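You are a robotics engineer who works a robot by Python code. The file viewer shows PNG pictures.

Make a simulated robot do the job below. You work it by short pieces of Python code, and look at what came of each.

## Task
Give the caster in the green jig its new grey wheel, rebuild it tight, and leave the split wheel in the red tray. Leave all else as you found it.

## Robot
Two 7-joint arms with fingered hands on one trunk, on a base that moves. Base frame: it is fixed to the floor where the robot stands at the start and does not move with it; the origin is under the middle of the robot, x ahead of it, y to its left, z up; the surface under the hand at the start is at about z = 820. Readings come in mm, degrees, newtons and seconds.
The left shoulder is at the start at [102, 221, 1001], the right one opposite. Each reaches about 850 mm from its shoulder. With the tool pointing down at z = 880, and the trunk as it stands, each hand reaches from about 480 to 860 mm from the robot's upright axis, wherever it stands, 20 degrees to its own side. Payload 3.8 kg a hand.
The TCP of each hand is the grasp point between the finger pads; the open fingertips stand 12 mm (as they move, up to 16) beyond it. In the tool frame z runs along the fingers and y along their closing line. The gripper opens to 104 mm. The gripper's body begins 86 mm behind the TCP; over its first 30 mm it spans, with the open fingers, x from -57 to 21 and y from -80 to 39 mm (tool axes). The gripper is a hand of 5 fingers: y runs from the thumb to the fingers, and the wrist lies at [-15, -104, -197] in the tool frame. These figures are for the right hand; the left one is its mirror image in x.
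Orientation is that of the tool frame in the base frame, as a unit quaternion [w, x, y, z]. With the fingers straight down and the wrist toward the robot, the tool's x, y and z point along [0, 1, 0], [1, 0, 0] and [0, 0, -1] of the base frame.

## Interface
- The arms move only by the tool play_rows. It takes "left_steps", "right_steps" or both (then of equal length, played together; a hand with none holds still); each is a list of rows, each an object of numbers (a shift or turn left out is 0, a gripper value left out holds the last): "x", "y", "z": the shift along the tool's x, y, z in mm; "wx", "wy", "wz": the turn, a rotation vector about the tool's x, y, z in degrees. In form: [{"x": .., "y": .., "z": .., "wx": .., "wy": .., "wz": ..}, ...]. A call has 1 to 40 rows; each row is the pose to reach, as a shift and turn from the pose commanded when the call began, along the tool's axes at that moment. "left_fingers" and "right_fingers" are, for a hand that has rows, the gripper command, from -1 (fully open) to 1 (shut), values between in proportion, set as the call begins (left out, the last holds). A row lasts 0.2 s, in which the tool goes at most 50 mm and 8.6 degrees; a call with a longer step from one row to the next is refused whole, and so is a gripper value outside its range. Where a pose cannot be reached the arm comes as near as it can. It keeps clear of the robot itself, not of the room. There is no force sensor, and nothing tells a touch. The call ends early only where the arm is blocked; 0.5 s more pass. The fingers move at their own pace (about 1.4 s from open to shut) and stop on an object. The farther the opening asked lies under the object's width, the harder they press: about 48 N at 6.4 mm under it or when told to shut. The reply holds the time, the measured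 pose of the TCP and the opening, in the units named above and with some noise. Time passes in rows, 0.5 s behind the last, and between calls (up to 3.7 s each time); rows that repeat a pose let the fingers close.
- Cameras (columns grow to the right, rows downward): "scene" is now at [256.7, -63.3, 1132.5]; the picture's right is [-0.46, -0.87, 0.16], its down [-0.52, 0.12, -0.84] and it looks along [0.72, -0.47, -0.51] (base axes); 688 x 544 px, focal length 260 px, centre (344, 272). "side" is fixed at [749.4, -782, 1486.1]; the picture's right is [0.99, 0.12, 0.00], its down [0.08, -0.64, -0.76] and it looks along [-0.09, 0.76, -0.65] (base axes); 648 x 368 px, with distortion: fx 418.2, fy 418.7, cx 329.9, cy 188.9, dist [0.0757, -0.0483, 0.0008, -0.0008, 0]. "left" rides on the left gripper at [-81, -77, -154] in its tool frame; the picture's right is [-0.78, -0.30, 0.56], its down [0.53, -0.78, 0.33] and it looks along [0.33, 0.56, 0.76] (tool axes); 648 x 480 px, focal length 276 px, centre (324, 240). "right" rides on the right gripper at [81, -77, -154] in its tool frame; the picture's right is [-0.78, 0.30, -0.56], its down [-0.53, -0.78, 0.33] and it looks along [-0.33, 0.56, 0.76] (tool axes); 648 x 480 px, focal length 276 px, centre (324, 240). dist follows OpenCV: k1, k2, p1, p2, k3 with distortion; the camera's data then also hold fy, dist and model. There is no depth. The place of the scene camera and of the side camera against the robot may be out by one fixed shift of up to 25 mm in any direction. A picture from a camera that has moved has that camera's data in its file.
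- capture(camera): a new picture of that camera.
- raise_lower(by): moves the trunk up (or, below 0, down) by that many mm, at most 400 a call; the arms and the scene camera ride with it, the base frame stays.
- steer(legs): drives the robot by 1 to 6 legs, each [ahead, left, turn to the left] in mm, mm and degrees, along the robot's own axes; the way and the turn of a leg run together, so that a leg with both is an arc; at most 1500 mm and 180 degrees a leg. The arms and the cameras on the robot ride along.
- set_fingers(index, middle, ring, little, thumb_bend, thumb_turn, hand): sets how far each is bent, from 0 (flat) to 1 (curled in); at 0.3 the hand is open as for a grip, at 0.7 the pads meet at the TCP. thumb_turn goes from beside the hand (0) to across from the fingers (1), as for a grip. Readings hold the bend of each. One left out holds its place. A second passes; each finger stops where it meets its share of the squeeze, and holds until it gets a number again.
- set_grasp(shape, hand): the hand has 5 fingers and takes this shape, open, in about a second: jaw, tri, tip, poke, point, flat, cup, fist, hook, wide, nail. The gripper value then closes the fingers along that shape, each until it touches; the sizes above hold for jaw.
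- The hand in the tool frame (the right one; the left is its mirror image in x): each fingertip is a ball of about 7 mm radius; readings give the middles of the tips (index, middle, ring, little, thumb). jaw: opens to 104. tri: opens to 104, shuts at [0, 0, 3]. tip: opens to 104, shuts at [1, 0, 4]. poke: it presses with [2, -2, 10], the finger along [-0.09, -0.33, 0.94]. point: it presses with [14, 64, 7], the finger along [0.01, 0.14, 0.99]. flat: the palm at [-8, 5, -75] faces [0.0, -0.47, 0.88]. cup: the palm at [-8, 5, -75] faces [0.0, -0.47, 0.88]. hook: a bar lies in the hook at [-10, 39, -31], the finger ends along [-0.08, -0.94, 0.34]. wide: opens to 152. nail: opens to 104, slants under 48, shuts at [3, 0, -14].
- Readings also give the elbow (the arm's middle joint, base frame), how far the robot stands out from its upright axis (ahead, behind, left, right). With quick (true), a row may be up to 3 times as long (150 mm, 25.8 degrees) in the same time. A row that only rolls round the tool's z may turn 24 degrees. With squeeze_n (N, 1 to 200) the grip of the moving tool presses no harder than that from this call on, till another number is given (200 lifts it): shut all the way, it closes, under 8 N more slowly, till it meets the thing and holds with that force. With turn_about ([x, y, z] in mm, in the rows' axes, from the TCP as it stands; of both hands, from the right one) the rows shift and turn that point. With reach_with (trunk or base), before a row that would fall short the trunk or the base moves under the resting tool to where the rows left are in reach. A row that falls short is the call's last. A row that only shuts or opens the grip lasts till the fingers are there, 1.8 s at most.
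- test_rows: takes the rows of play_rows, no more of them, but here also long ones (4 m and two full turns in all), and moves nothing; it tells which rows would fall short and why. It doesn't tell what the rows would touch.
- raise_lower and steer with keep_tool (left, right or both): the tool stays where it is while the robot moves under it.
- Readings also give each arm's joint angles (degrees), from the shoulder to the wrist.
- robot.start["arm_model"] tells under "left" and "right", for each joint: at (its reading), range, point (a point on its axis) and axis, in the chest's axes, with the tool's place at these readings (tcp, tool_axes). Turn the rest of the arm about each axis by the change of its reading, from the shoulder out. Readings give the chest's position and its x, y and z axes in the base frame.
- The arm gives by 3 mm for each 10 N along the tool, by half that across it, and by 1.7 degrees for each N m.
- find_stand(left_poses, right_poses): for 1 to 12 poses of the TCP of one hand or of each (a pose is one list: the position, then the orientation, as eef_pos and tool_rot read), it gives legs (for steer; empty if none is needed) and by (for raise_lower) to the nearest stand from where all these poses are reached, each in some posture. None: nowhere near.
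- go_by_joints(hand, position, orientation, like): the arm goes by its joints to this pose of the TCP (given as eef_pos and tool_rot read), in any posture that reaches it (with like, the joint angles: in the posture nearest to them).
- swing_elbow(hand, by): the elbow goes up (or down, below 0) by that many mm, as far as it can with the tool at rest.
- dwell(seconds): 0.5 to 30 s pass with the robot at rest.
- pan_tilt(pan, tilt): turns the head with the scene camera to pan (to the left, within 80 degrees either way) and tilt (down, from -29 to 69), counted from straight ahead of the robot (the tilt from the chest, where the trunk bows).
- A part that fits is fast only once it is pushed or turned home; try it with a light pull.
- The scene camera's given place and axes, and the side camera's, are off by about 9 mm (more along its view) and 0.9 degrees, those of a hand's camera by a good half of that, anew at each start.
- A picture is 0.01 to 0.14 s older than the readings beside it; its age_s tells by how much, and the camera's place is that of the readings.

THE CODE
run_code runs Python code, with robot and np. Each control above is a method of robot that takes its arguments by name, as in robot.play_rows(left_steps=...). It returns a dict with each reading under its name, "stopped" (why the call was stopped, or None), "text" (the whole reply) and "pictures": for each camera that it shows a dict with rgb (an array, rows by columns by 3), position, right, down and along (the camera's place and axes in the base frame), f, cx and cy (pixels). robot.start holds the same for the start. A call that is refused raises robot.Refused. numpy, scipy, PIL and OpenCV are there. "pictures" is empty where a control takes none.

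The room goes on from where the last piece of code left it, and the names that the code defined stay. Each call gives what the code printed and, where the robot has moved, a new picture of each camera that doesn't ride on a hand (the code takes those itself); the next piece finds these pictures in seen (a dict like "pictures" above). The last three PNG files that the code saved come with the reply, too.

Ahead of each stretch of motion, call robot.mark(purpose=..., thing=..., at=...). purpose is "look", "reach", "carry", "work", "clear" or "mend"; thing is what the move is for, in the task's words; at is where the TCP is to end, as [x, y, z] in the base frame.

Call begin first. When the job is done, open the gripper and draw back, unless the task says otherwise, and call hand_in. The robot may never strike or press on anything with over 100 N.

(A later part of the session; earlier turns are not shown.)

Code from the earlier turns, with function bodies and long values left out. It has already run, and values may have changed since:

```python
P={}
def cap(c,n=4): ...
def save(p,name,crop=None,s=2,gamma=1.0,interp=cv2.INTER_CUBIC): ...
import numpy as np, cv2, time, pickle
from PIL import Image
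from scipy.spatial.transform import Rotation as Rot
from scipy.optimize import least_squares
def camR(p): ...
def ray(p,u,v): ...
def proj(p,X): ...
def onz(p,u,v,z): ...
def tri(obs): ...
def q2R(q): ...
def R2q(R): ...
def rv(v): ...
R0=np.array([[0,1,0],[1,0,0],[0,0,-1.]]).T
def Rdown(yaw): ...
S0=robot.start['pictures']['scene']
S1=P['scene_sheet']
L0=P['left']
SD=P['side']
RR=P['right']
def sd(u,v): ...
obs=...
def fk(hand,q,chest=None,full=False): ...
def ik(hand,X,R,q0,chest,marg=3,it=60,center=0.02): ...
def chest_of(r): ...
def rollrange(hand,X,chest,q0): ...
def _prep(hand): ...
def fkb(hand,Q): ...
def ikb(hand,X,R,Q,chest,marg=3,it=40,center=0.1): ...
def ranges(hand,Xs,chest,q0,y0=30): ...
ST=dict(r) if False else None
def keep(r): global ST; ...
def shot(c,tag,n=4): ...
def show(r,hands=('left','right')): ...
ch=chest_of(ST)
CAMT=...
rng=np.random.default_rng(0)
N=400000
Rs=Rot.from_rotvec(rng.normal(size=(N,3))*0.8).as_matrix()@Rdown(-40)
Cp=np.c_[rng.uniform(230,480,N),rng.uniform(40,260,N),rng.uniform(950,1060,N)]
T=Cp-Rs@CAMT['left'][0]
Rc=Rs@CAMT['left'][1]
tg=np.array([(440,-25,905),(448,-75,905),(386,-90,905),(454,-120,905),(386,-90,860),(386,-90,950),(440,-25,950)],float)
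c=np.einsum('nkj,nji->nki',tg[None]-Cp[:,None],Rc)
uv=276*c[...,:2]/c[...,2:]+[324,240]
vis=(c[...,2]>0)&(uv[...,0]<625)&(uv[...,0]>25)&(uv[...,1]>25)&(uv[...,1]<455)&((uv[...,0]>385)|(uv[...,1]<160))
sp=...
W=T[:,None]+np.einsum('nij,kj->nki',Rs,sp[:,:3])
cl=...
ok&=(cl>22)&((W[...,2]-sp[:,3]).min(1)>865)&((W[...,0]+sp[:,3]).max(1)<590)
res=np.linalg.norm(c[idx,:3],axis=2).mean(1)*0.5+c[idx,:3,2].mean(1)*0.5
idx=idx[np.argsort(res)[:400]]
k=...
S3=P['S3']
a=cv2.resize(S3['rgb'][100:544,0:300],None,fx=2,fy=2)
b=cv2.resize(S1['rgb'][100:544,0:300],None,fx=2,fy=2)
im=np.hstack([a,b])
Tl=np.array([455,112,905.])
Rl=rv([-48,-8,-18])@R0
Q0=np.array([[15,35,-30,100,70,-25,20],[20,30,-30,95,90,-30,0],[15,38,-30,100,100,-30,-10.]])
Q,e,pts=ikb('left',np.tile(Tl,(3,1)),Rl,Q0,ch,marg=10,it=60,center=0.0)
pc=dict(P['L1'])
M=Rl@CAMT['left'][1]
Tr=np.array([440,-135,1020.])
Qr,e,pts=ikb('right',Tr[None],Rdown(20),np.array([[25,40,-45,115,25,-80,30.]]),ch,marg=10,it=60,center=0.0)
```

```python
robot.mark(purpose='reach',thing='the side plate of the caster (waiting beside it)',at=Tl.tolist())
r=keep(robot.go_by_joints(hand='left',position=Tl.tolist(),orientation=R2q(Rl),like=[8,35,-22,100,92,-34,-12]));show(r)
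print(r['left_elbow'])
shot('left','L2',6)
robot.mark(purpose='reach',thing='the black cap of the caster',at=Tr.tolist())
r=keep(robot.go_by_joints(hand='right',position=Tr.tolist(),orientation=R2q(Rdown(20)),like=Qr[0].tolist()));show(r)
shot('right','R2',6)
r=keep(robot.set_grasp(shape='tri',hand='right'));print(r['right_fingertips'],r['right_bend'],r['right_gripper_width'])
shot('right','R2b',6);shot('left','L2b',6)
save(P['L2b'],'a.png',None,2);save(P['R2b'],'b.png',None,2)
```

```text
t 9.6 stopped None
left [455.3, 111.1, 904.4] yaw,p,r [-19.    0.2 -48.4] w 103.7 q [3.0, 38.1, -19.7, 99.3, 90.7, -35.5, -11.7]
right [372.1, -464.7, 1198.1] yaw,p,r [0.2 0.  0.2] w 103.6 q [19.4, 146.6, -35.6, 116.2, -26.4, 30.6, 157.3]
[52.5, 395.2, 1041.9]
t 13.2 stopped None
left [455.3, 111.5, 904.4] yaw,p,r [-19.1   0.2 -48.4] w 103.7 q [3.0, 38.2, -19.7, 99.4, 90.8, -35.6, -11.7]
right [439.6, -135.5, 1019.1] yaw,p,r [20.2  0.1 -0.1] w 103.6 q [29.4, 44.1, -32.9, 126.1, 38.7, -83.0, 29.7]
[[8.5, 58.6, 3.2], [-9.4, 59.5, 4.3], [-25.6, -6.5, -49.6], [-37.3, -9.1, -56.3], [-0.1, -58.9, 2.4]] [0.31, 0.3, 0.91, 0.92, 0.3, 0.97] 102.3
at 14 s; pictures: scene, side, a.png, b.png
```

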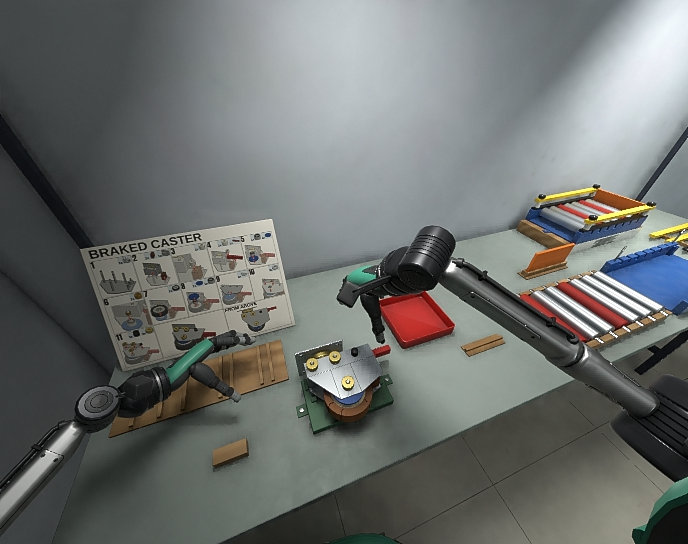

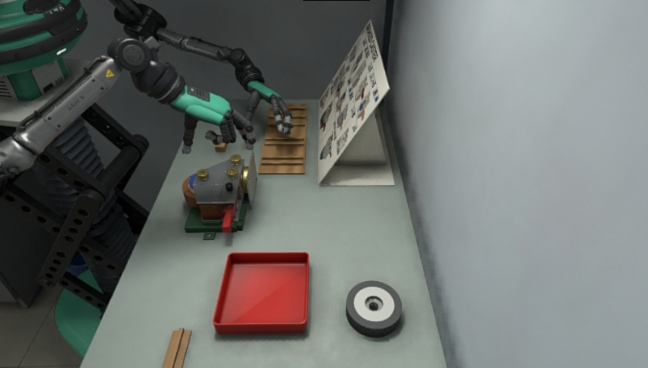

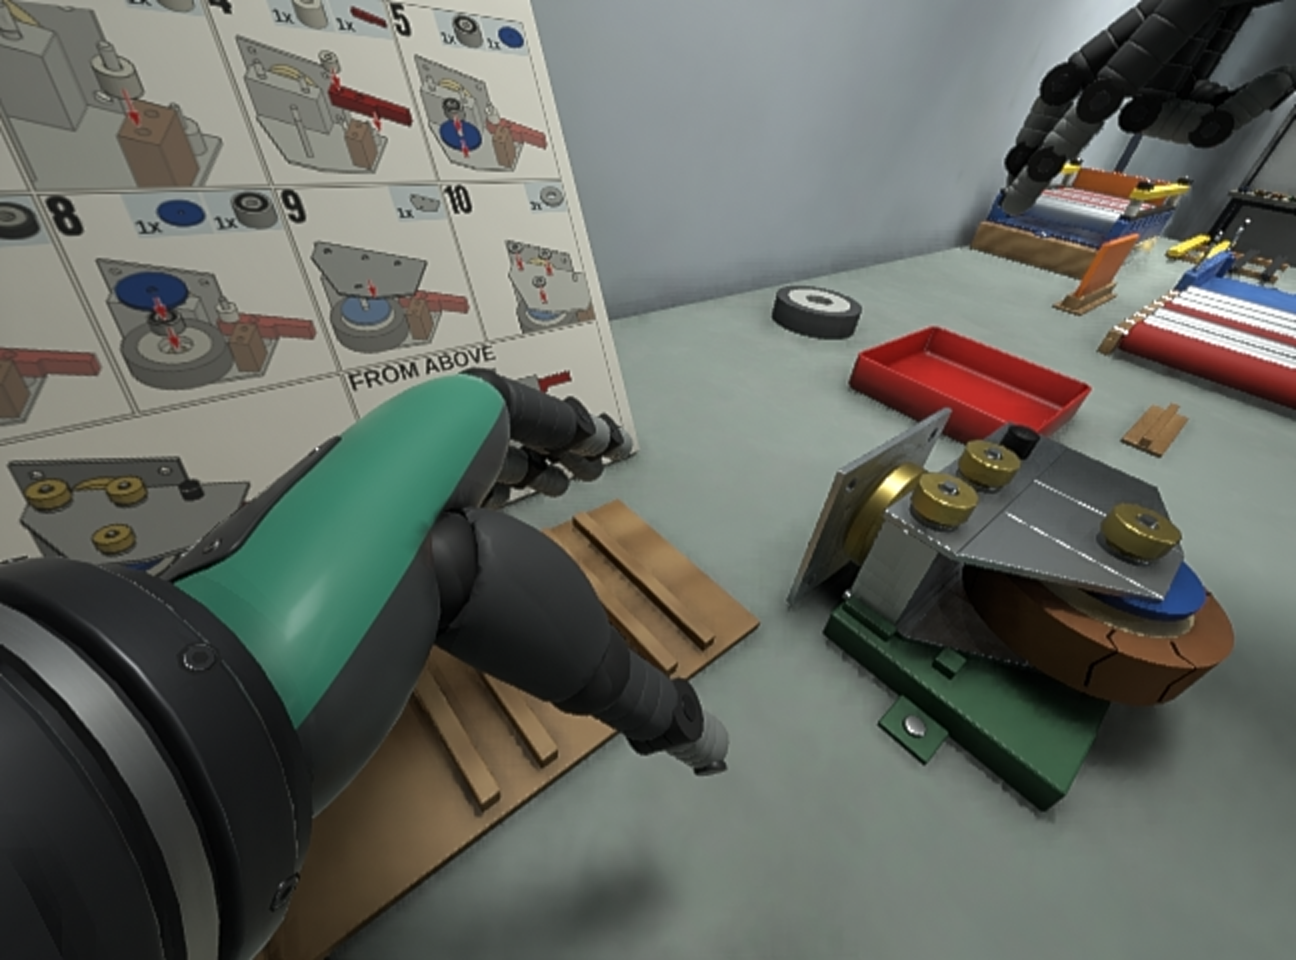

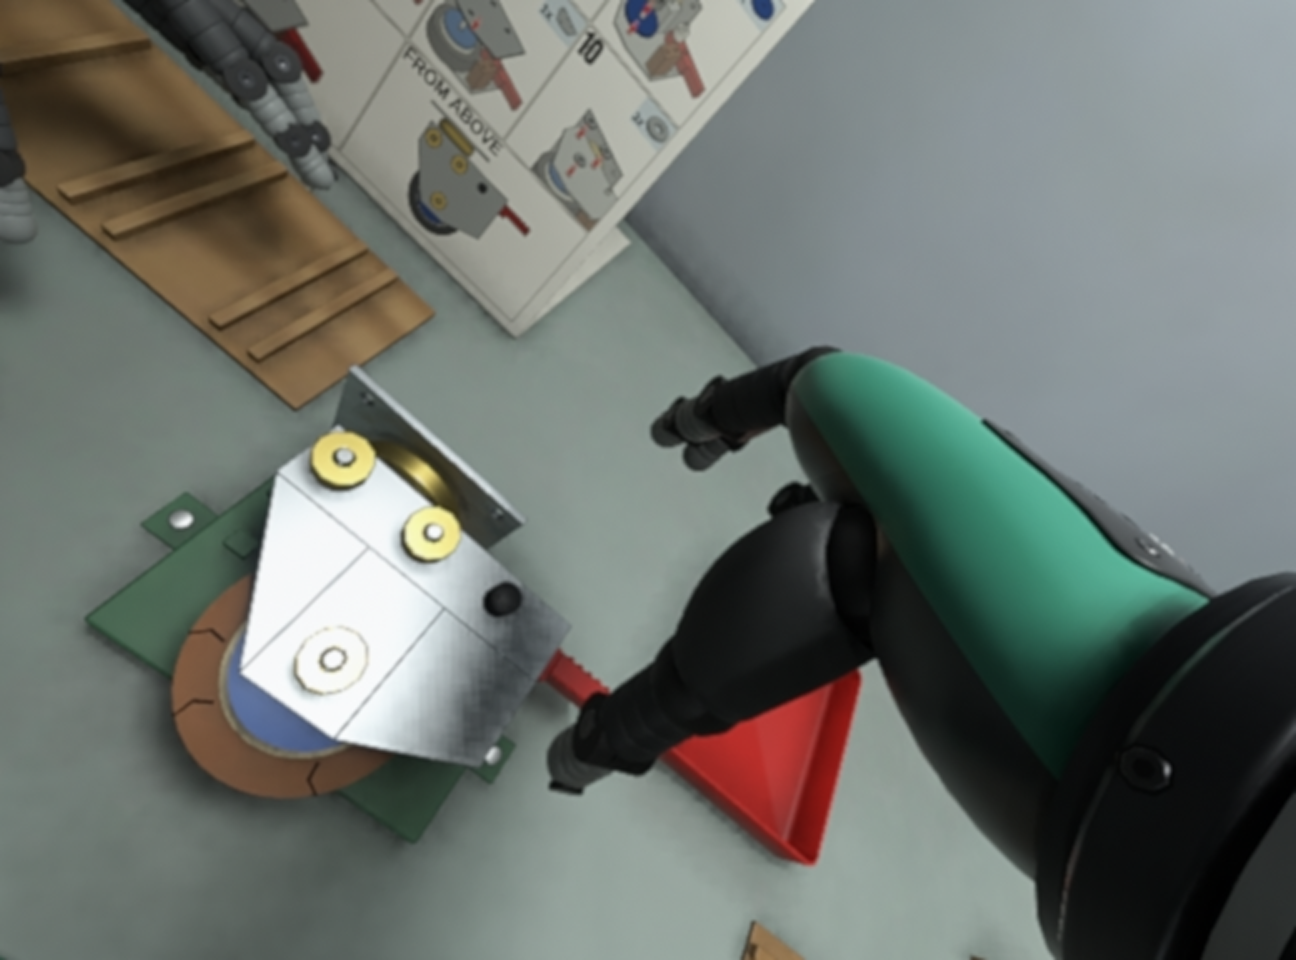

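```python
for k,c,p in[('S0','scene',S0),('S1','scene',S1),('L0','left',L0),('SD','side',SD),('R0','right',RR)]:
    p=dict(p);p['cam']=c;p['tag']=k;P[k]=p
OBS={}
def add(tag,d,s=1,o=(0,0)):
    for k,(u,v) in d.items(): OBS[(tag,k)]=(o[0]+u/s,o[1]+v/s)
names={id(S0):'S0',id(S1):'S1',id(L0):'L0',id(SD):'SD',id(RR):'R0'}
ren={'plate_FR':'FR','plate_NR':'NR','plate_N1':'N1','plate_N2':'N2','plate_L':'PL'}
for k,o in obs.items():
    if k=='lever':continue
    for p,u,v in o: OBS[(names[id(p)],ren.get(k,k))]=(u,v)
add('L2b',dict(A=(951,488),B=(997,455),C=(1147,523),D=(1022,433),PL=(957,555),FL=(887,513),N2=(1165,596),NR=(1157,486),mountL=(838,471),mountR=(947,409),rackNR=(760,624),rackFR=(620,501),wheel=(820,299),scL=(914,725),jigNL=(1066,793),board=(638,452)),2)
add('R2b',dict(A=(344,456),B=(434,532),C=(333,659),D=(506,597),PL=(279,471),N2=(241,670),N1=(336,738),NR=(481,766),FR=(571,626),mountL=(354,367),mountR=(523,521),rackNR=(297,407),rackFR=(435,314),scL=(181,519),scR=(492,754),jigNL=(86,620),board=(517,336),J1=(368,547),J2=(443,608)),2)
add('L1',dict(A=(895,754),B=(950,718),C=(1027,803),D=(1005,685),PL=(900,787),N2=(1023,845),N1=(1088,811),NR=(1131,738),FR=(1037,639),FL=(871,743),mountL=(836,727),mountR=(949,654),rackNR=(843,741),rackFR=(777,638),scL=(911,824),scR=(1131,696),jigNL=(968,888),jigNR=(1186,774),wheel=(1006,291),board=(791,582)),2)
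add('L0',dict(scL=(818,886),scR=(1191,672),J1=(873,773),J2=(963,717),board=(676,521)),2)
add('S2',dict(A=(443,338),B=(662,295),C=(793,492),D=(843,276),PL=(398,466),N2=(722,650),N1=(917,595),NR=(1102,462),FR=(950,255),mountL=(281,267),mountR=(731,194),rackNR=(264,538),rackFR=(215,278),scL=(358,761),scR=(1063,574),jigNL=(457,925),jigNR=(1138,713),J1=(622,422),J2=(801,386),board=(338,197)),4.5,(190,130))
add('S2',dict(wheel=(428.5,107)))
add('R1',dict(FR=(71,322),scR=(83,454),wheel=(493,276),board=(33,123)),2)
add('S0',dict(scL=(548,871),scR=(1330,436),J1=(863,414),J2=(1046,338),jigNR=(1403,580),board=(623,150)),4,(0,280))
add('S3',dict(A=(312.5,363),B=(335,356),C=(348.5,382),D=(354.5,351),wheel=(393,269.5),rackNR=(289,379),board=(296,325),scL=(301,411),scR=(387,380)))
add('SD',dict(scR=(247,727),board=(795,470)),5,(160,90))
lib4=r'''
CAL={c:np.zeros(6) for c in['scene','side','left','right']};CAL['shift']=np.zeros(3)
def corr(p,cal=None):
    cal=cal or CAL;d=cal[p['cam']];R=camR(p);q=dict(p)
    q['position']=np.array(p['position'])+R@d[:3]+(cal['shift'] if p['cam'] in('scene','side') else 0)
    M=R@rv(d[3:]);q['right'],q['down'],q['along']=M.T;return q
def bundle(verbose=True,sig={'scene':0.5,'side':0.6,'left':0.45,'right':0.45}):
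    global PT
    pn=sorted({k for _,k in OBS});pn=[k for k in pn if sum(1 for t,kk in OBS if kk==k)>1];tags=sorted({t for t,_ in OBS})
    X0=np.array([tri([(corr(P[t]),*uv) for (t,kk),uv in OBS.items() if kk==k])[0] for k in pn])
    cams=['scene','side','left','right'];by={t:[(pn.index(k),uv) for (tt,k),uv in OBS.items() if tt==t and k in pn] for t in tags}
    pr=np.r_[[6,6,9,.6,.6,.6]*2,[3.5,3.5,5,.4,.4,.4]*2,[10]*3]
    def un(x):
        cal={c:x[6*i:6*i+6] for i,c in enumerate(cams)};cal['shift']=x[24:27];return cal,x[27:].reshape(-1,3)
    def f(x,split=False):
        cal,X=un(x);out={}
        for t in tags:
            if by[t]:out[t]=(proj(corr(P[t],cal),X[[i for i,_ in by[t]]])-np.array([uv for _,uv in by[t]]))
        if split:return out
        return np.r_[np.concatenate([o.ravel()/sig[P[t]['cam']] for t,o in out.items()]),x[:27]/pr]
    s=least_squares(f,np.r_[np.concatenate([CAL[c] for c in cams]),CAL['shift'],X0.ravel()],loss='soft_l1')
    cal,X=un(s.x);CAL.update(cal);PT=dict(zip(pn,X));sd_=np.sqrt(np.diag(np.linalg.inv(s.jac.T@s.jac)))
    if verbose:
        for i,c in enumerate(cams):print(c,cal[c],sd_[6*i:6*i+6])
        print('shift',cal['shift'])
        for t,o in f(s.x,True).items():
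            n=np.linalg.norm(o,axis=1);print(t,'rms %.2f'%np.sqrt((n**2).mean()),'mean',o.mean(0),[(pn[by[t][i][0]],round(n[i],1)) for i in np.where(n>1.3)[0]])
    return dict(zip(pn,sd_[27:].reshape(-1,3)))
'''
open('lib4.py','w').write(lib4); exec(lib4)
sdv=bundle()
for k,X in PT.items():print(k,X,sdv[k])
```

```text
scene [ 9.01  9.57  4.14 -0.74 -0.57  0.45] [0.58 1.4  0.46 0.07 0.08 0.04]
side [ 2.58 -0.48 -1.49 -0.34 -0.22 -0.23] [4.62 4.17 3.69 0.26 0.28 0.21]
left [  2.72   0.2  -10.16   0.1   -0.06   0.26] [1.51 1.93 1.14 0.06 0.05 0.07]
right [ 3.    4.26  3.13 -0.22  0.03 -0.02] [1.92 1.72 1.25 0.12 0.11 0.08]
shift [-8.86 -2.32 10.19]
L0 rms 0.85 mean [ 0.04 -0.28] [('mountR', np.float64(1.8)), ('wheel', np.float64(1.3)), ('board', np.float64(1.6))]
L1 rms 1.05 mean [-0.2   0.08] [('PL', np.float64(1.3)), ('N1', np.float64(4.1))]
L2b rms 0.73 mean [0.02 0.03] [('B', np.float64(1.5)), ('mountL', np.float64(1.5))]
R0 rms 0.59 mean [-0.25 -0.53] []
R1 rms 0.68 mean [ 0.11 -0.01] []
R2b rms 0.63 mean [0.02 0.03] [('mountR', np.float64(1.7))]
S0 rms 0.54 mean [ 0.04 -0.07] [('FR', np.float64(1.3))]
S1 rms 0.83 mean [ 0.09 -0.07] [('PL', np.float64(1.5))]
S2 rms 0.58 mean [-0.08  0.04] []
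S3 rms 0.68 mean [-0.05 -0.04] [('wheel', np.float64(1.4))]
SD rms 0.69 mean [-0.07  0.01] [('mountR', np.float64(1.7))]
A [428.85 -30.04 917.24] [2.09 0.71 1.14]
B [436.25 -79.38 917.03] [2.1  0.69 1.22]
C [373.89 -94.39 917.02] [2.07 0.7  1.25]
D [ 443.2  -124.89  912.46] [2.1  0.69 1.21]
FL [441.98 -12.81 899.08] [2.18 1.11 1.31]
FR [ 463.17 -161.91  900.24] [2.15 0.7  1.28]
J1 [415.49 -66.46 900.3 ] [2.09 0.72 1.26]
J2 [ 421.95 -109.91  899.62] [2.09 0.71 1.31]
N1 [ 357.59 -118.98  901.22] [2.07 0.75 1.43]
N2 [351.61 -75.75 900.9 ] [2.04 0.72 1.14]
NR [ 387.54 -172.87  899.83] [2.08 0.74 1.18]
PL [409.23 -17.16 899.68] [2.08 0.74 1.15]
board [618.74   4.42 825.51] [2.37 0.74 1.18]
jigNL [328.96 -15.9  838.6 ] [2.01 0.79 1.08]
jigNR [ 354.89 -191.08  839.08] [2.11 0.9  1.59]
mountL [461.64   4.56 913.41] [2.13 0.73 1.2 ]
mountR [ 476.82 -103.7   913.38] [2.14 0.72 1.21]
rackFR [574.2   45.3  826.79] [2.3  0.76 1.17]
rackNR [458.07  29.2  825.84] [2.14 0.75 1.12]
scL [379.85   5.54 827.91] [2.04 0.76 1.16]
scR [ 408.48 -195.58  827.4 ] [2.13 0.69 1.21]
wheel [ 768.31 -338.05  849.5 ] [2.67 0.9  1.37]
at 14 s; pictures: none, as the robot has not moved
```

```python
lib5=r'''
def pose(h,st=None):
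    st=st or ST;return np.array(st[h+'_eef_pos'],float),q2R(st[h+'_tool_rot'])
def tips(h,st=None):
    st=st or ST;X,R=pose(h,st);return X+np.array(st[h+'_fingertips'])@R.T
def circ(c,r,n=48,ax=None):
    t=np.linspace(0,2*np.pi,n+1);M=np.eye(3) if ax is None else ax
    return np.asarray(c,float)+r*(np.cos(t)[:,None]*M[:,0]+np.sin(t)[:,None]*M[:,1])
def ball(q,c,r=7):
    d=c-q['position'];d=d/np.linalg.norm(d);a=np.cross(d,[0.1,0.2,1]);a/=np.linalg.norm(a);return circ(c,r,ax=np.array([a,np.cross(d,a),d]).T)
def view(p,center,half=40,s=6,lines=(),balls=(),pts=(),gamma=0.8,size=None):
    q=corr(p);c=proj(q,center) if len(center)==3 else np.array(center,float)
    hw,hh=(half,half) if np.isscalar(half) else half
    x0,y0=int(round(c[0]-hw)),int(round(c[1]-hh))
    M=np.array([[s,0,-x0*s+(s-1)/2],[0,s,-y0*s+(s-1)/2]],float)
    im=cv2.warpAffine(p['rgb'],M,(int(2*hw*s),int(2*hh*s)),flags=cv2.INTER_CUBIC)
    im=np.ascontiguousarray((255*(im/255.)**gamma).astype(np.uint8))
    T=lambda X:np.round(((proj(q,X)-[x0,y0])*s-0.5)*16).astype(np.int32)
    for L in lines: cv2.polylines(im,[T(np.asarray(L))],False,(255,0,255),1,cv2.LINE_AA,4)
    for b in balls: cv2.polylines(im,[T(ball(q,b))],False,(0,255,255),1,cv2.LINE_AA,4)
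    for X in pts: cv2.circle(im,tuple(int(v) for v in T(np.asarray(X))),32,(255,0,0),-1,cv2.LINE_AA,4)
    cv2.putText(im,f"{p['tag']} o=({x0},{y0}) s={s}",(3,13),0,0.45,(255,255,0),1,cv2.LINE_AA)
    return im
def tile(ims,name='a.png',cols=None):
    cols=cols or len(ims);H=max(i.shape[0] for i in ims);W=max(i.shape[1] for i in ims);rows=-(-len(ims)//cols)
    o=np.zeros((rows*H,cols*W,3),np.uint8)
    for k,i in enumerate(ims):o[k//cols*H:k//cols*H+i.shape[0],k%cols*W:k%cols*W+i.shape[1]]=i
    Image.fromarray(o).save(name)
'''
open('lib5.py','w').write(lib5); exec(lib5)
tr=tips('right');tl=tips('left')
tile([view(P['R2b'],tr[0],25,8,balls=tr[:2],gamma=.6),view(P['R2b'],tr[4],25,8,balls=tr[4:],gamma=.6),view(P['R2b'],tl[0],25,8,balls=tl,gamma=.6),
      view(P['L2b'],tl[0],25,8,balls=tl[:4],gamma=.6),view(P['L2b'],tl[4],25,8,balls=tl[4:],gamma=.6),view(P['L2b'],tr[0],25,8,balls=tr,gamma=.6)],cols=3)
```

```text
at 14 s; pictures: a.png
```

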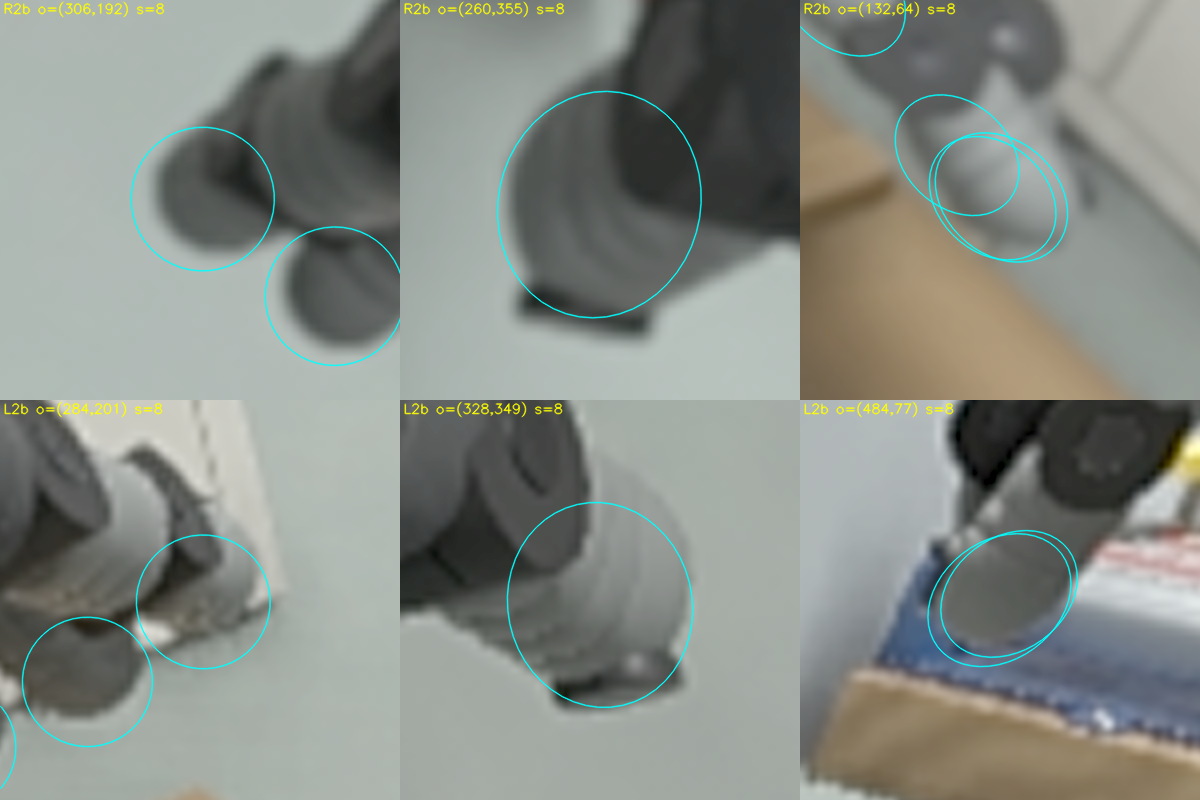

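```python
lib6=r'''
def gval(w): return float(np.clip(1-2*w/104.,-1,1))
def yaw_of(R): return float(Rot.from_matrix(R@R0.T).as_euler('zyx',degrees=True)[0])
def mkposes(start,wps,v=35,w=8.0):
    X,R=start;out=[]
    for wp in wps:
        X2=np.array(wp[0],float) if wp[0] is not None else X
        R2=R if (len(wp)<2 or wp[1] is None) else (Rdown(wp[1]) if np.isscalar(wp[1]) else wp[1])
        vv=wp[2] if len(wp)>2 else v
        dr=Rot.from_matrix(R2@R.T).as_rotvec()
        n=max(1,int(np.ceil(np.linalg.norm(X2-X)/vv-1e-6)),int(np.ceil(np.degrees(np.linalg.norm(dr))/w-1e-6)))
        for k in range(1,n+1): out.append((X+(X2-X)*k/n,Rot.from_rotvec(dr*k/n).as_matrix()@R))
        X,R=X2,R2
    return out
def torows(h,poses):
    X,R=CMD[h];rows=[]
    for x,r in poses:
        d=R.T@(x-X);w=np.degrees(Rot.from_matrix(R.T@r).as_rotvec())
        rows.append({k:round(float(a),3) for k,a in zip(['x','y','z','wx','wy','wz'],[*d,*w])})
    return rows
def play(h,poses,g=None,sq=None,quiet=False,**kw):
    a={h+'_steps':torows(h,poses)}
    if g is not None:a[h+'_fingers']=g
    if sq is not None:a['squeeze_n']=sq
    r=keep(robot.play_rows(**a,**kw));CMD[h]=poses[-1]
    X,R=pose(h);e=X-CMD[h][0];er=np.degrees(Rot.from_matrix(R@CMD[h][1].T).as_rotvec())
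    if r['stopped'] or not quiet: print(h,'t',r['time'],'pos',X,'yaw %.1f'%yaw_of(R),'err',e,er,'w',r[h+'_gripper_width'],'STOPPED '+str(r['stopped']) if r['stopped'] else '')
    if r['stopped']: print(r['text'][:600]); raise RuntimeError('stopped')
    return r
def go(h,wps,g=None,sq=None,v=35,w=8.0,hold=0,**kw):
    ps=mkposes(CMD[h],wps,v,w);ps+= [ps[-1]]*hold
    return play(h,ps,g,sq,**kw)
def grip(h,g,sq=None,n=1,**kw): return play(h,[CMD[h]]*n,g,sq,**kw)
def test(h,wps,v=35,w=8.0):
    ps=wps if isinstance(wps[0][1],np.ndarray) and len(wps)>6 else mkposes(CMD[h],wps,v,w)
    print(robot.test_rows(**{h+'_steps':torows(h,ps)})['text'])
def ft(h='right'): print(h,'tips',ST[h+'_fingertips'],'bend',ST[h+'_bend'],'q',ST[h+'_joint angles'])
'''
open('lib6.py','w').write(lib6); exec(lib6)
CMD={'right':(Tr.copy(),Rdown(20)),'left':(Tl.copy(),Rl.copy())}
D=PT['D']
robot.mark(purpose='reach',thing='the black cap of the caster',at=[D[0],D[1],912])
go('right',[([D[0],D[1],942],-35)],g=gval(32));ft()
shot('right','R3',6);shot('left','L3',6)
tr=tips('right')
tile([view(P['R3'],(210,300),(200,150),3,pts=[PT[k] for k in PT],balls=tr[[0,1,4]])],'a.png')
tile([view(P['L3'],(520,240),(110,80),6,pts=[PT[k] for k in PT],balls=tr[[0,1,4]])],'b.png')
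```

```text
right t 16.0 pos [ 443.4 -124.4  940. ] yaw -34.8 err [ 0.2   0.49 -2.  ] [0.   0.   0.18] w 31.9 
right tips [[9.5, 23.6, 4.6], [-8.6, 22.9, 4.5], [-25.2, -6.7, -55.6], [-35.7, -8.5, -61.7], [-0.2, -24.2, 3.2]] bend [0.58, 0.58, 0.95, 0.96, 0.58, 1.0] q [26.0, 23.8, -44.3, 114.7, -2.5, -107.0, 75.3]
at 16 s; pictures: scene, side, a.png, b.png
```

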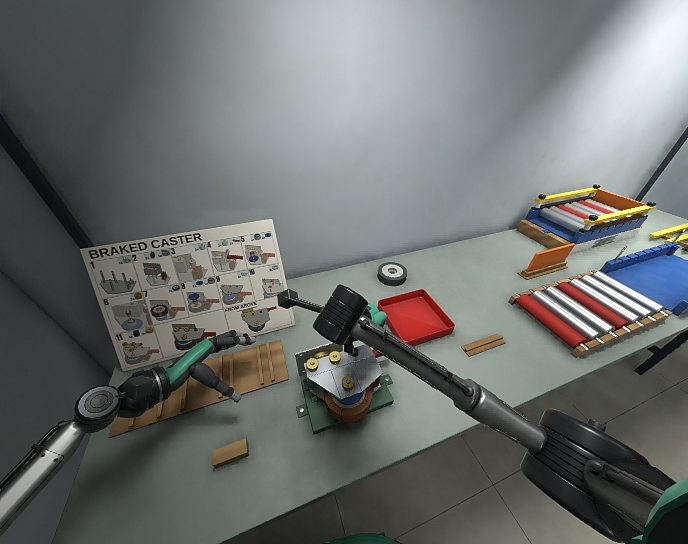

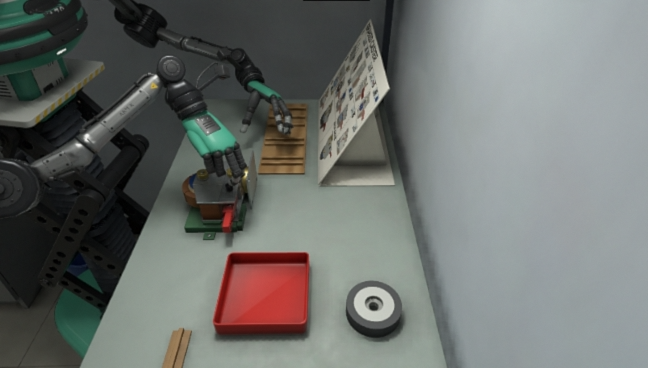

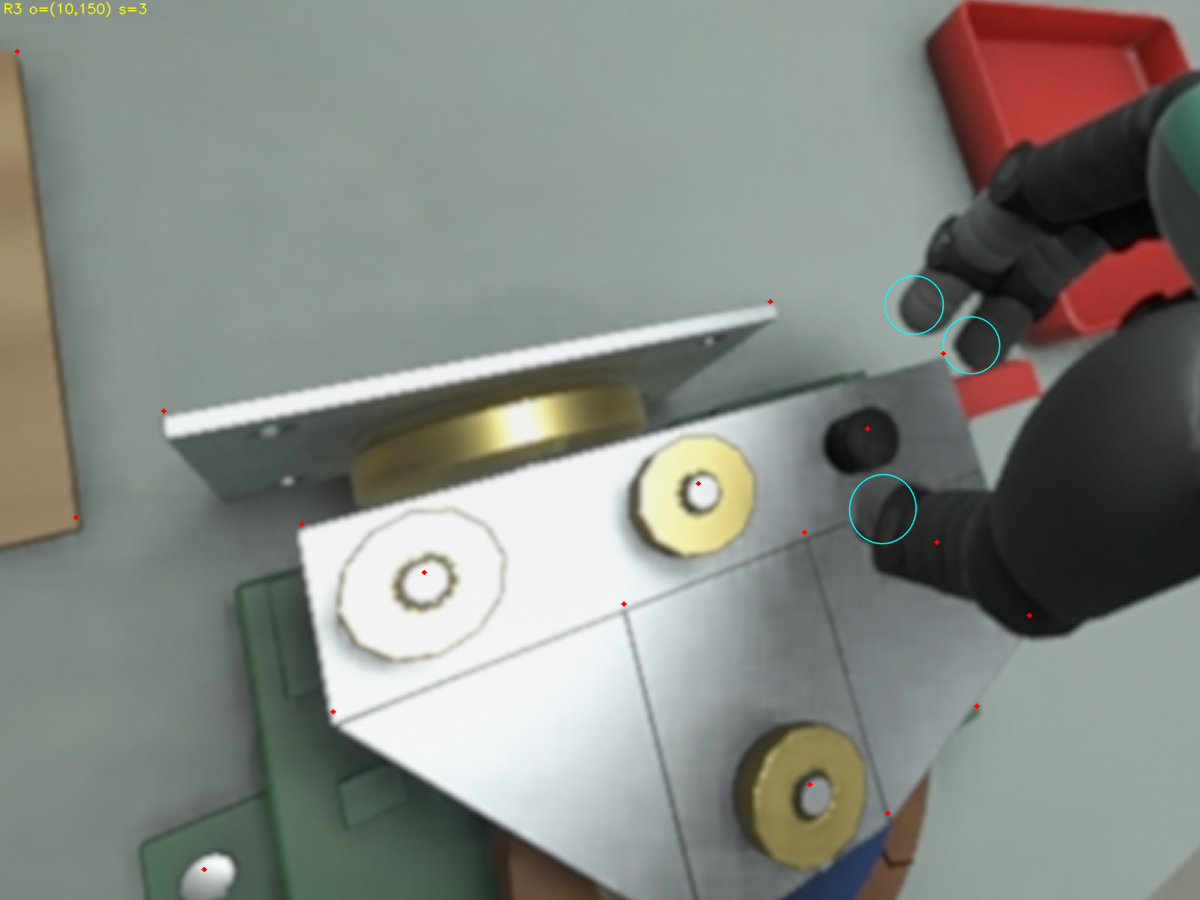

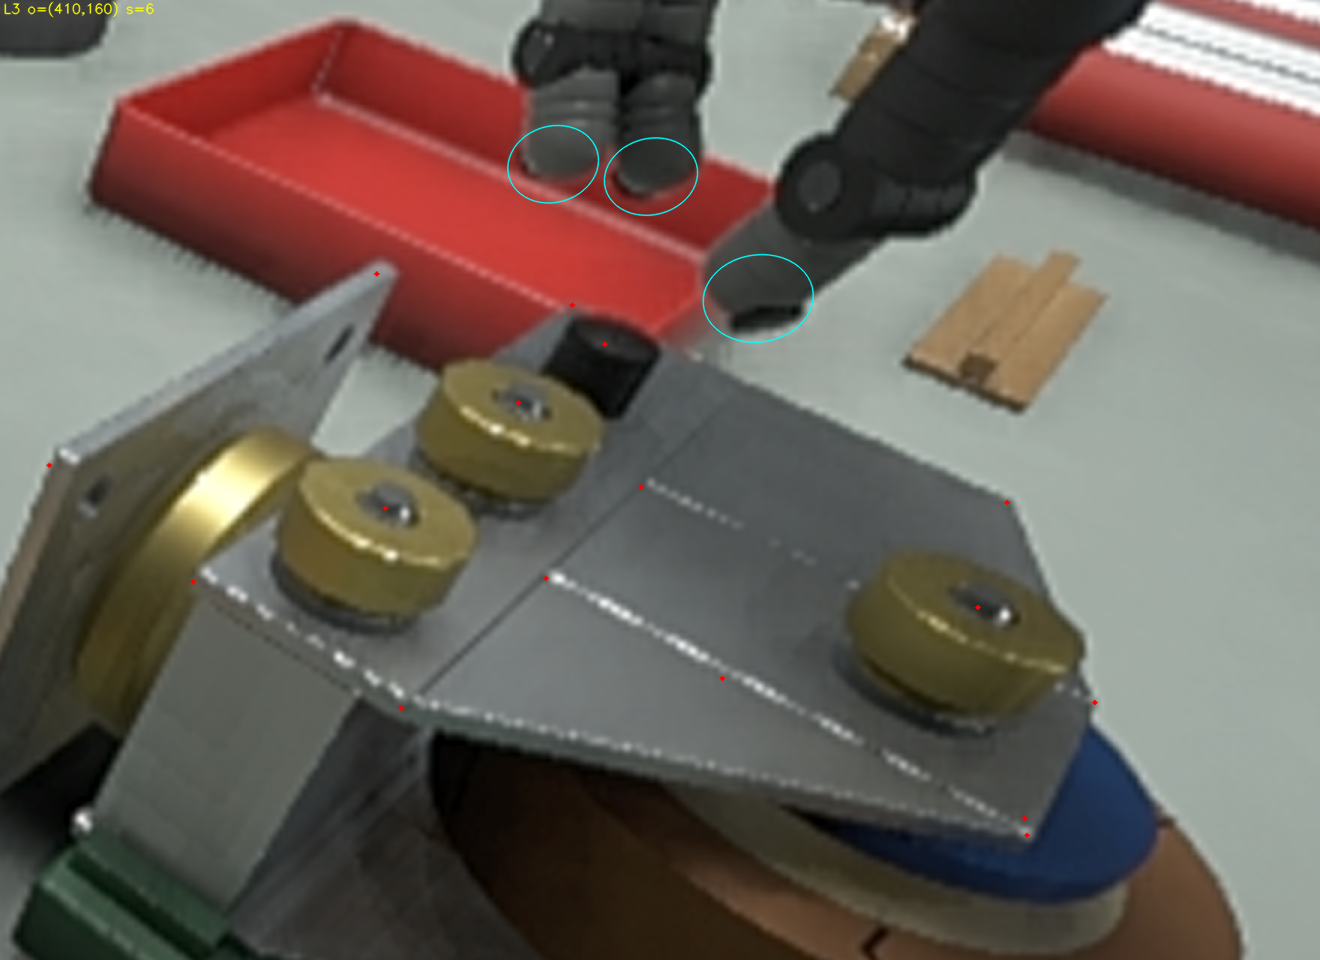

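```python
add('R3',dict(A=(426,581),B=(702,492),C=(816,795),D=(871,433),FL=(298,530),PL=(334,725),J1=(625,611),J2=(806,538),FR=(947,358),rackNR=(80,528),rackFR=(20,52),scL=(208,876)),3,(10,150))
add('L3',dict(A=(388,497),B=(521,398),C=(982,599),D=(615,339),FL=(200,571),PL=(414,697),J1=(550,576),J2=(648,483),N2=(1034,835),N1=(1095,702),NR=(1009,501),FR=(573,307)),6,(410,160))
for k in list(OBS):
    if (k[0]=='L2b' and ('L3',k[1]) in OBS) or k==('L1','N1') or k[1] in('mountL','mountR'): del OBS[k]
MOUNT=(PT['mountL'],PT['mountR'])
sdv=bundle()
for k,X in PT.items():print(k,X,sdv[k])
def nutlines(c,z0,z1,r): return [circ([c[0],c[1],z],r) for z in(z0,z1)]
Ls=[]
zp=np.mean([PT[k][2] for k in['FL','FR','J1','J2','N1','N2','NR','PL']]);print(zp)
for k in 'ABC':Ls+=nutlines(PT[k],zp+3.5,zp+15,13)
Ls+=nutlines(PT['D'],zp,PT['D'][2],7)
tile([view(P['L3'],PT[k]-[0,0,8],25,8,lines=Ls) for k in 'ACD']+[view(P['S2'],PT[k]-[0,0,8],25,8,lines=Ls) for k in 'ACD']+[view(P['R3'],PT[k]-[0,0,8],33,6,lines=Ls) for k in 'ACD'],cols=3)
```

```text
scene [ 8.99  9.89  3.52 -0.77 -0.55  0.45] [0.55 1.37 0.44 0.07 0.07 0.04]
side [ 3.03 -0.47 -1.25 -0.31 -0.32 -0.12] [4.69 4.19 3.57 0.26 0.29 0.21]
left [ 2.57  2.1  -9.55  0.14 -0.03  0.26] [0.59 0.54 0.9  0.06 0.05 0.07]
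right [ 1.73  4.02  4.03 -0.32 -0.09  0.02] [0.46 0.61 0.92 0.09 0.09 0.08]
shift [-8.64 -1.71  9.08]
L0 rms 0.81 mean [-0.01 -0.26] [('scL', np.float64(1.3)), ('board', np.float64(1.6))]
L1 rms 0.53 mean [-0.06  0.06] []
L2b rms 0.53 mean [ 0.23 -0.05] []
L3 rms 0.65 mean [-0.03  0.09] []
R0 rms 1.03 mean [-0.14 -1.02] []
R1 rms 0.57 mean [0.08 0.04] []
R2b rms 0.58 mean [-0.05  0.05] []
R3 rms 0.59 mean [-0.01  0.01] []
S0 rms 0.50 mean [ 0.08 -0.03] []
S1 rms 0.90 mean [ 0.03 -0.1 ] [('FR', np.float64(1.5)), ('PL', np.float64(1.7))]
S2 rms 0.54 mean [-0.12  0.05] []
S3 rms 0.72 mean [-0.09 -0.1 ] [('wheel', np.float64(1.4))]
SD rms 0.53 mean [-0.    0.03] []
A [427.94 -29.25 916.86] [0.28 0.34 0.58]
B [435.18 -78.5  916.72] [0.3  0.29 0.59]
C [372.86 -93.4  917.58] [0.29 0.29 0.61]
D [ 441.89 -123.85  912.45] [0.36 0.31 0.64]
FL [441.16 -11.44 900.44] [0.36 0.41 0.78]
FR [ 462.1  -160.87  899.46] [0.34 0.36 0.69]
J1 [414.53 -65.45 899.81] [0.28 0.31 0.57]
J2 [ 420.88 -108.79  899.39] [0.32 0.32 0.64]
N1 [ 356.87 -117.88  900.31] [0.36 0.35 0.61]
N2 [350.74 -74.77 900.21] [0.31 0.35 0.58]
NR [ 386.57 -171.7   899.27] [0.34 0.37 0.65]
PL [407.8  -16.41 900.38] [0.3  0.38 0.62]
board [617.52   5.1  824.77] [0.88 0.49 0.8 ]
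jigNL [328.36 -14.97 837.67] [0.36 0.5  0.64]
jigNR [ 354.02 -189.97  838.75] [0.54 0.63 1.29]
rackFR [573.41  45.81 825.95] [0.82 0.44 0.73]
rackNR [456.79  29.69 825.32] [0.49 0.43 0.71]
scL [379.     6.18 827.37] [0.31 0.42 0.67]
scR [ 407.45 -194.41  826.98] [0.39 0.35 0.88]
wheel [ 766.99 -337.16  848.5 ] [0.94 0.7  1.03]
899.9090086586652
at 16 s; pictures: a.png
```

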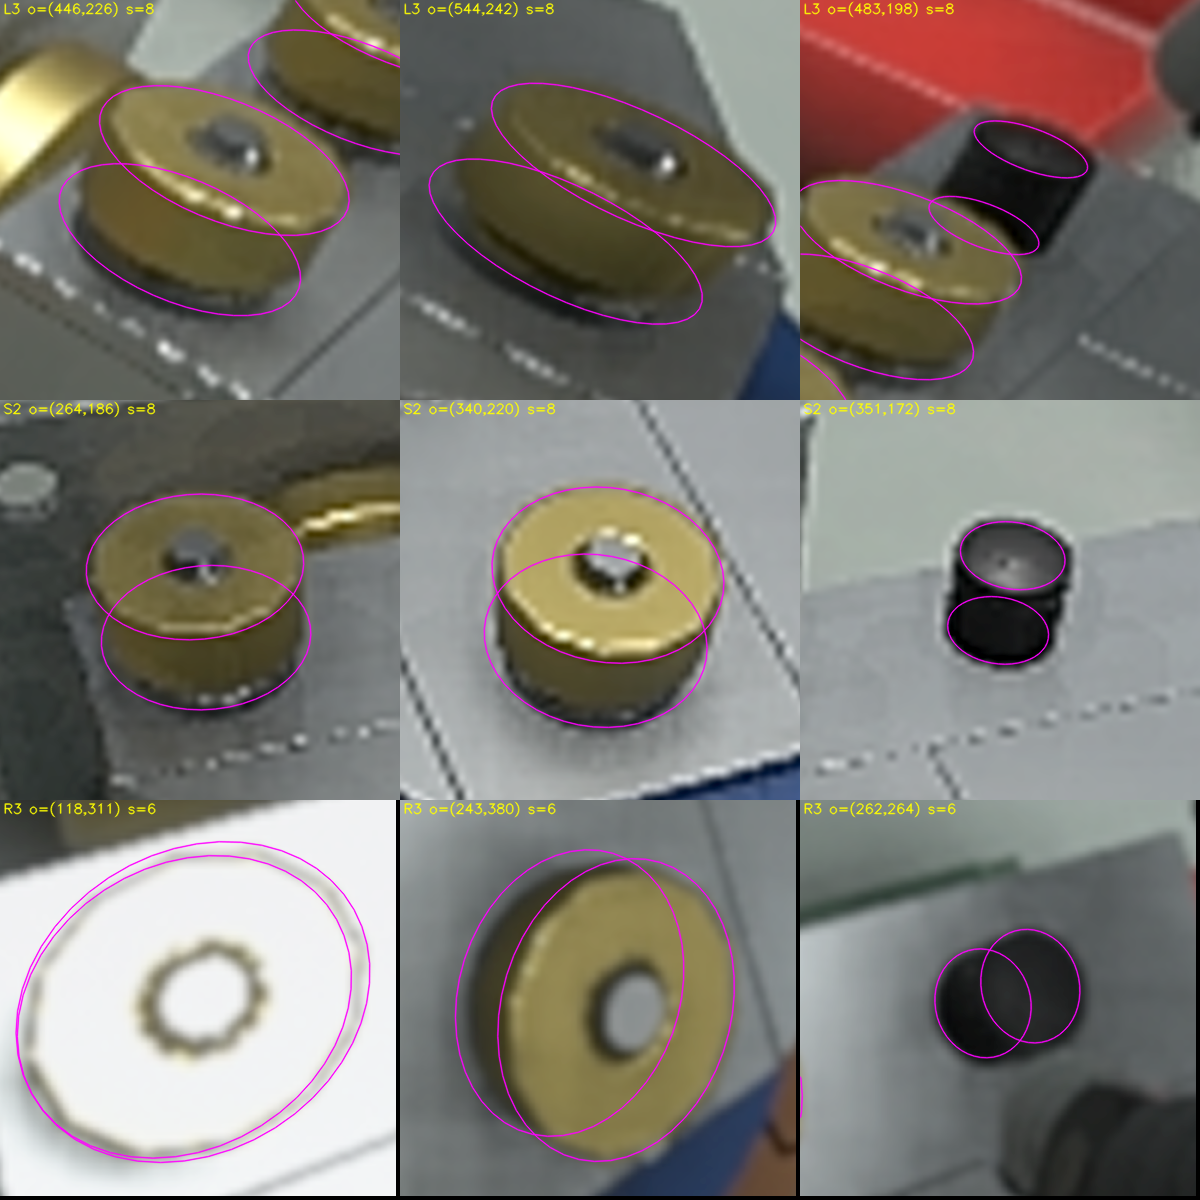

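```python
def err(h): return pose(h)[0]-CMD[h][0]
def tcp_for(c,yaw,off,z): 
    R=Rdown(yaw);X=np.array([c[0],c[1],0])-R@np.array([off[0],off[1],0]);X[2]=z;return X
E=err('right')
X=tcp_for(PT['D'],-35,(0.3,1.0),912.7)
go('right',[(X-E+[0,0,8],-35,12),(X-E,-35,4)]);ft()
grip('right',1,sq=30);ft()
print(tips('right')[[0,1,4]])
shot('right','R4',4);shot('left','L4',4)
tr=tips('right')
tile([view(P['R4'],PT['D'],50,6,balls=tr[[0,1,4]],gamma=.6),view(P['L4'],PT['D'],37.5,8,balls=tr[[0,1,4]],gamma=.6)],'a.png')
```

```text
right t 17.3 pos [ 441.1 -122.9  914.7] yaw -35.0 err [0.41 1.11 0.  ] [ 0.31 -0.1   0.03] w 31.9 
right tips [[9.5, 23.6, 4.6], [-8.6, 22.9, 4.5], [-25.2, -6.7, -55.6], [-35.7, -8.5, -61.7], [-0.2, -24.2, 3.2]] bend [0.58, 0.58, 0.95, 0.96, 0.58, 1.0] q [24.3, 24.5, -46.2, 112.6, -3.5, -103.5, 78.0]
right t 18.8 pos [ 441.1 -123.   914.5] yaw -35.0 err [ 0.41  1.01 -0.2 ] [ 0.31 -0.1   0.03] w 8.5 
right tips [[8.3, 10.0, 3.7], [-9.5, 11.0, 4.3], [-25.5, -7.0, -58.1], [-35.4, -8.4, -63.7], [0.9, -11.5, 2.4]] bend [0.68, 0.67, 0.96, 0.98, 0.67, 1.0] q [24.3, 24.6, -46.2, 112.7, -3.5, -103.5, 78.0]
[[ 454.06 -121.91  910.83]
 [ 444.68 -137.07  910.13]
 [ 432.2  -115.66  912.12]]
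at 19 s; pictures: scene, side, a.png
```

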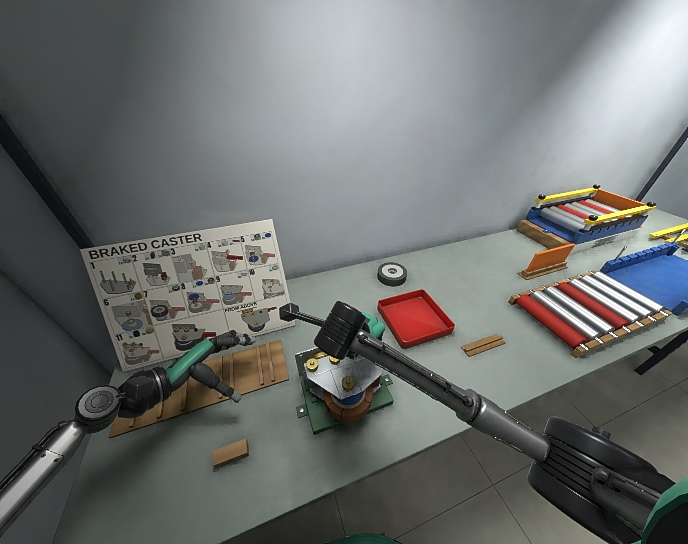

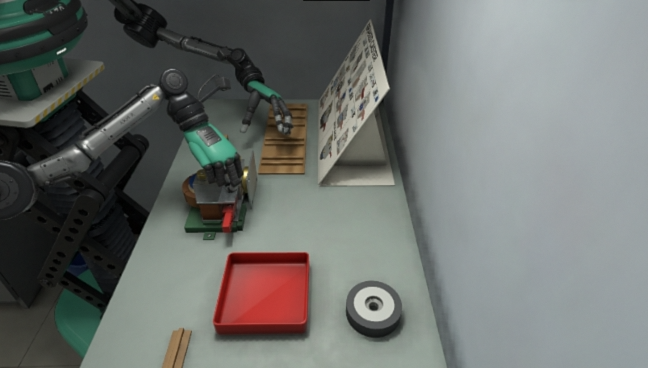

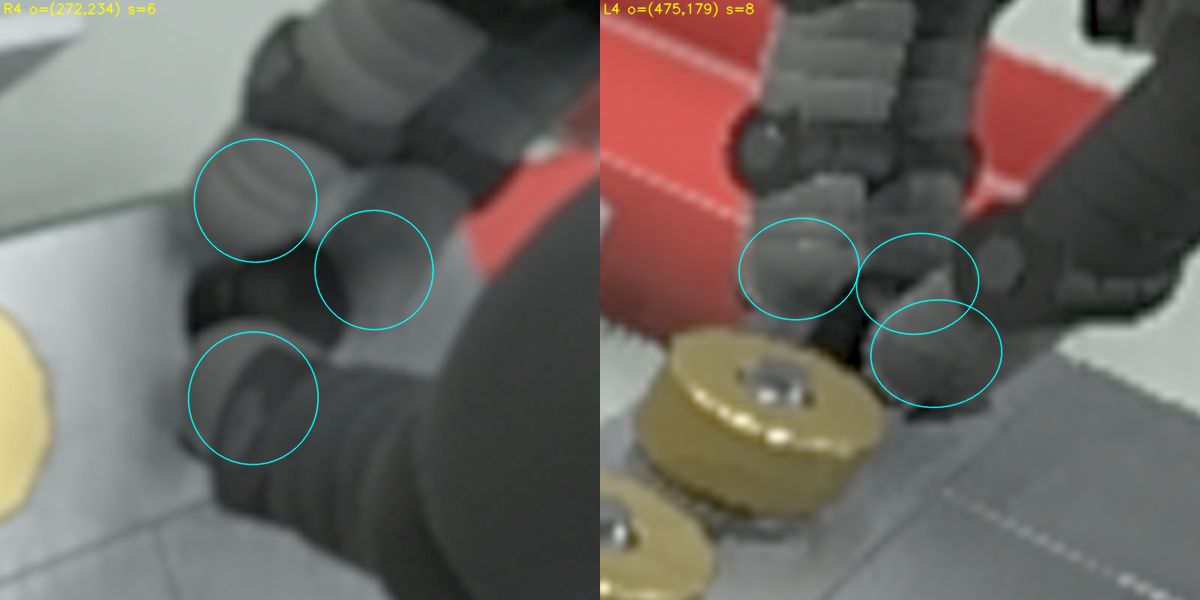

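```python
def fitc(T):
    T=np.asarray(T)[:,:2];A=np.c_[2*T,np.ones(len(T))];s=np.linalg.lstsq(A,(T**2).sum(1),rcond=None)[0];return s[:2],np.sqrt(s[2]+s[:2]@s[:2])
def held(h='right'):
    t=tips(h)[[0,1,4]];c,r=fitc(t);ct,_=fitc(np.array(ST[h+'_fingertips'])[[0,1,4]]);print('circle',c,'r %.2f'%r,'in tool',ct,'z',t[:,2]);return c,r,ct
held()
X=CMD['right'][0]
go('right',[(X,None),(X-[0,0,3.2],None,2)],g=gval(22));ft()
grip('right',1,sq=40);ft();held()
```

```text
circle [ 441.46 -124.6 ] r 12.88 in tool [-1.12  1.22] z [910.83 910.13 912.12]
right t 20.5 pos [ 439.  -123.   911.5] yaw -35.0 err [-1.69  1.01  0.  ] [ 0.15 -0.05  0.03] w 23.0 
right tips [[8.4, 18.3, 4.4], [-8.7, 18.9, 4.0], [-24.7, -7.2, -55.5], [-37.7, -8.5, -61.3], [0.3, -18.9, 3.1]] bend [0.62, 0.61, 0.95, 0.97, 0.61, 1.0] q [24.0, 24.8, -46.2, 112.4, -3.6, -103.0, 78.1]
right t 22.0 pos [ 437.  -121.4  908.8] yaw -34.7 err [-3.69  2.61 -2.7 ] [0.26 0.   0.28] w 3.1 
right tips [[7.1, 2.9, 2.0], [-9.8, -0.1, -0.1], [-24.7, -6.0, -60.8], [-35.4, -7.1, -66.6], [-5.2, 1.0, -2.5]] bend [0.72, 0.73, 0.99, 1.0, 0.69, 1.0] q [23.7, 24.7, -46.6, 112.5, -3.6, -102.8, 78.3]
circle [365.26 -51.77] r 101.94 in tool [  17.02 -102.1 ] z [906.82 908.86 911.28]
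at 22 s; pictures: scene, side
```

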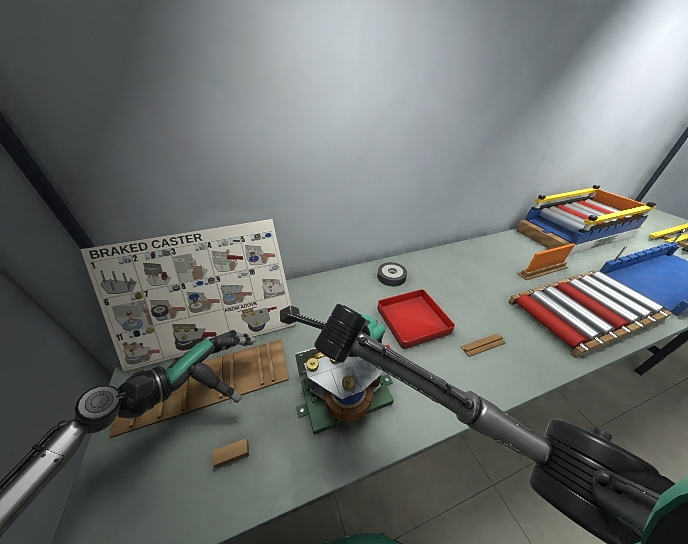

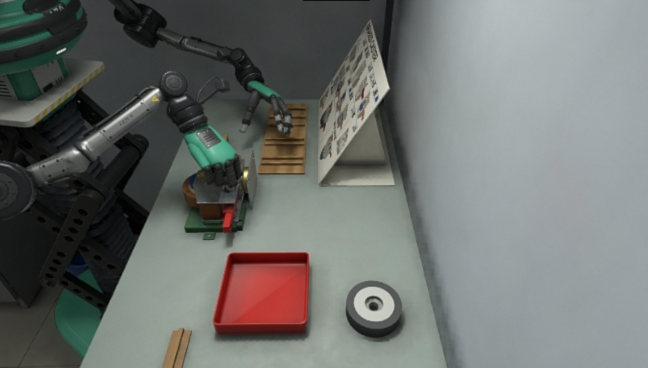

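```python
shot('right','R5',4);shot('left','L5',4);shot('side','SD5',4)
tr=tips('right');print(tr)
tile([view(P['R5'],PT['D'],50,6,balls=tr[[0,1,4]],gamma=.5),view(P['L5'],PT['D'],37.5,8,balls=tr[[0,1,4]],gamma=.5),view(P['R5'],PT['D'],50,6,gamma=.4),view(P['SD5'],PT['D'],25,12,gamma=.6)],'a.png',2)
print(ST['text'])
```

```text
[[ 443.43 -117.21  906.82]
 [ 431.34 -129.4   908.86]
 [ 418.01 -138.56  969.53]
 [ 411.01 -146.75  975.29]
 [ 434.86 -126.25  911.28]]
time: 22.0
left_eef_pos: [454.1, 114.8, 904.4]
left_tool_rot: [0.334, 0.743, 0.529, -0.238]
left_gripper_width: 103.7
left_shape: jaw
left_bend: [0.3, 0.3, 0.3, 0.3, 0.3, 0.97]
left_fingertips: [[-6.0, 57.8, 2.9], [11.0, 59.5, 4.2], [27.5, 60.0, 0.1], [43.4, 56.8, -18.6], [-0.1, -58.7, 2.3]]
left_joint angles: [3.0, 38.1, -19.7, 99.3, 90.8, -35.6, -11.8]
left_elbow: [52.5, 395.2, 1041.9]
right_eef_pos: [437.0, -121.4, 908.8]
right_tool_rot: [-0.002, 0.886, 0.464, 0.001]
right_gripper_width: 3.1
right_shape: tri
right_bend: [0.72, 0.73, 0.99, 1.0, 0.69, 1.0]
right_fingertips: [[7.1, 2.9, 2.0], [-9.8, -0.1, -0.1], [-24.7, -6.0, -60.8], [-35.4, -7.1, -66.6], [-5.2, 1.0, -2.5]]
right_joint angles: [23.7, 24.7, -46.6, 112.5, -3.6, -102.8, 78.3]
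right_elbow: [140.9, -320.7, 1033.0]
right joints allow a turn about the tool's z of: [20.0, -260.0]
trunk travel left (down, up): [-350.0, 106.0]
robot x, y, heading: [0.5, -3.8, 0.2]
stands out: [533.0, 333.0, 471.0, 393.0]
chest position: [-21.7, 0.0, 1279.7]
chest axes: [[0.9995, 0.0004, -0.0307], [-0.0005, 1.0, -0.0009], [0.0307, 0.0009, 0.9995]]
head pan, tilt: [-11.9, 36.0]
at 22 s; pictures: a.png
```

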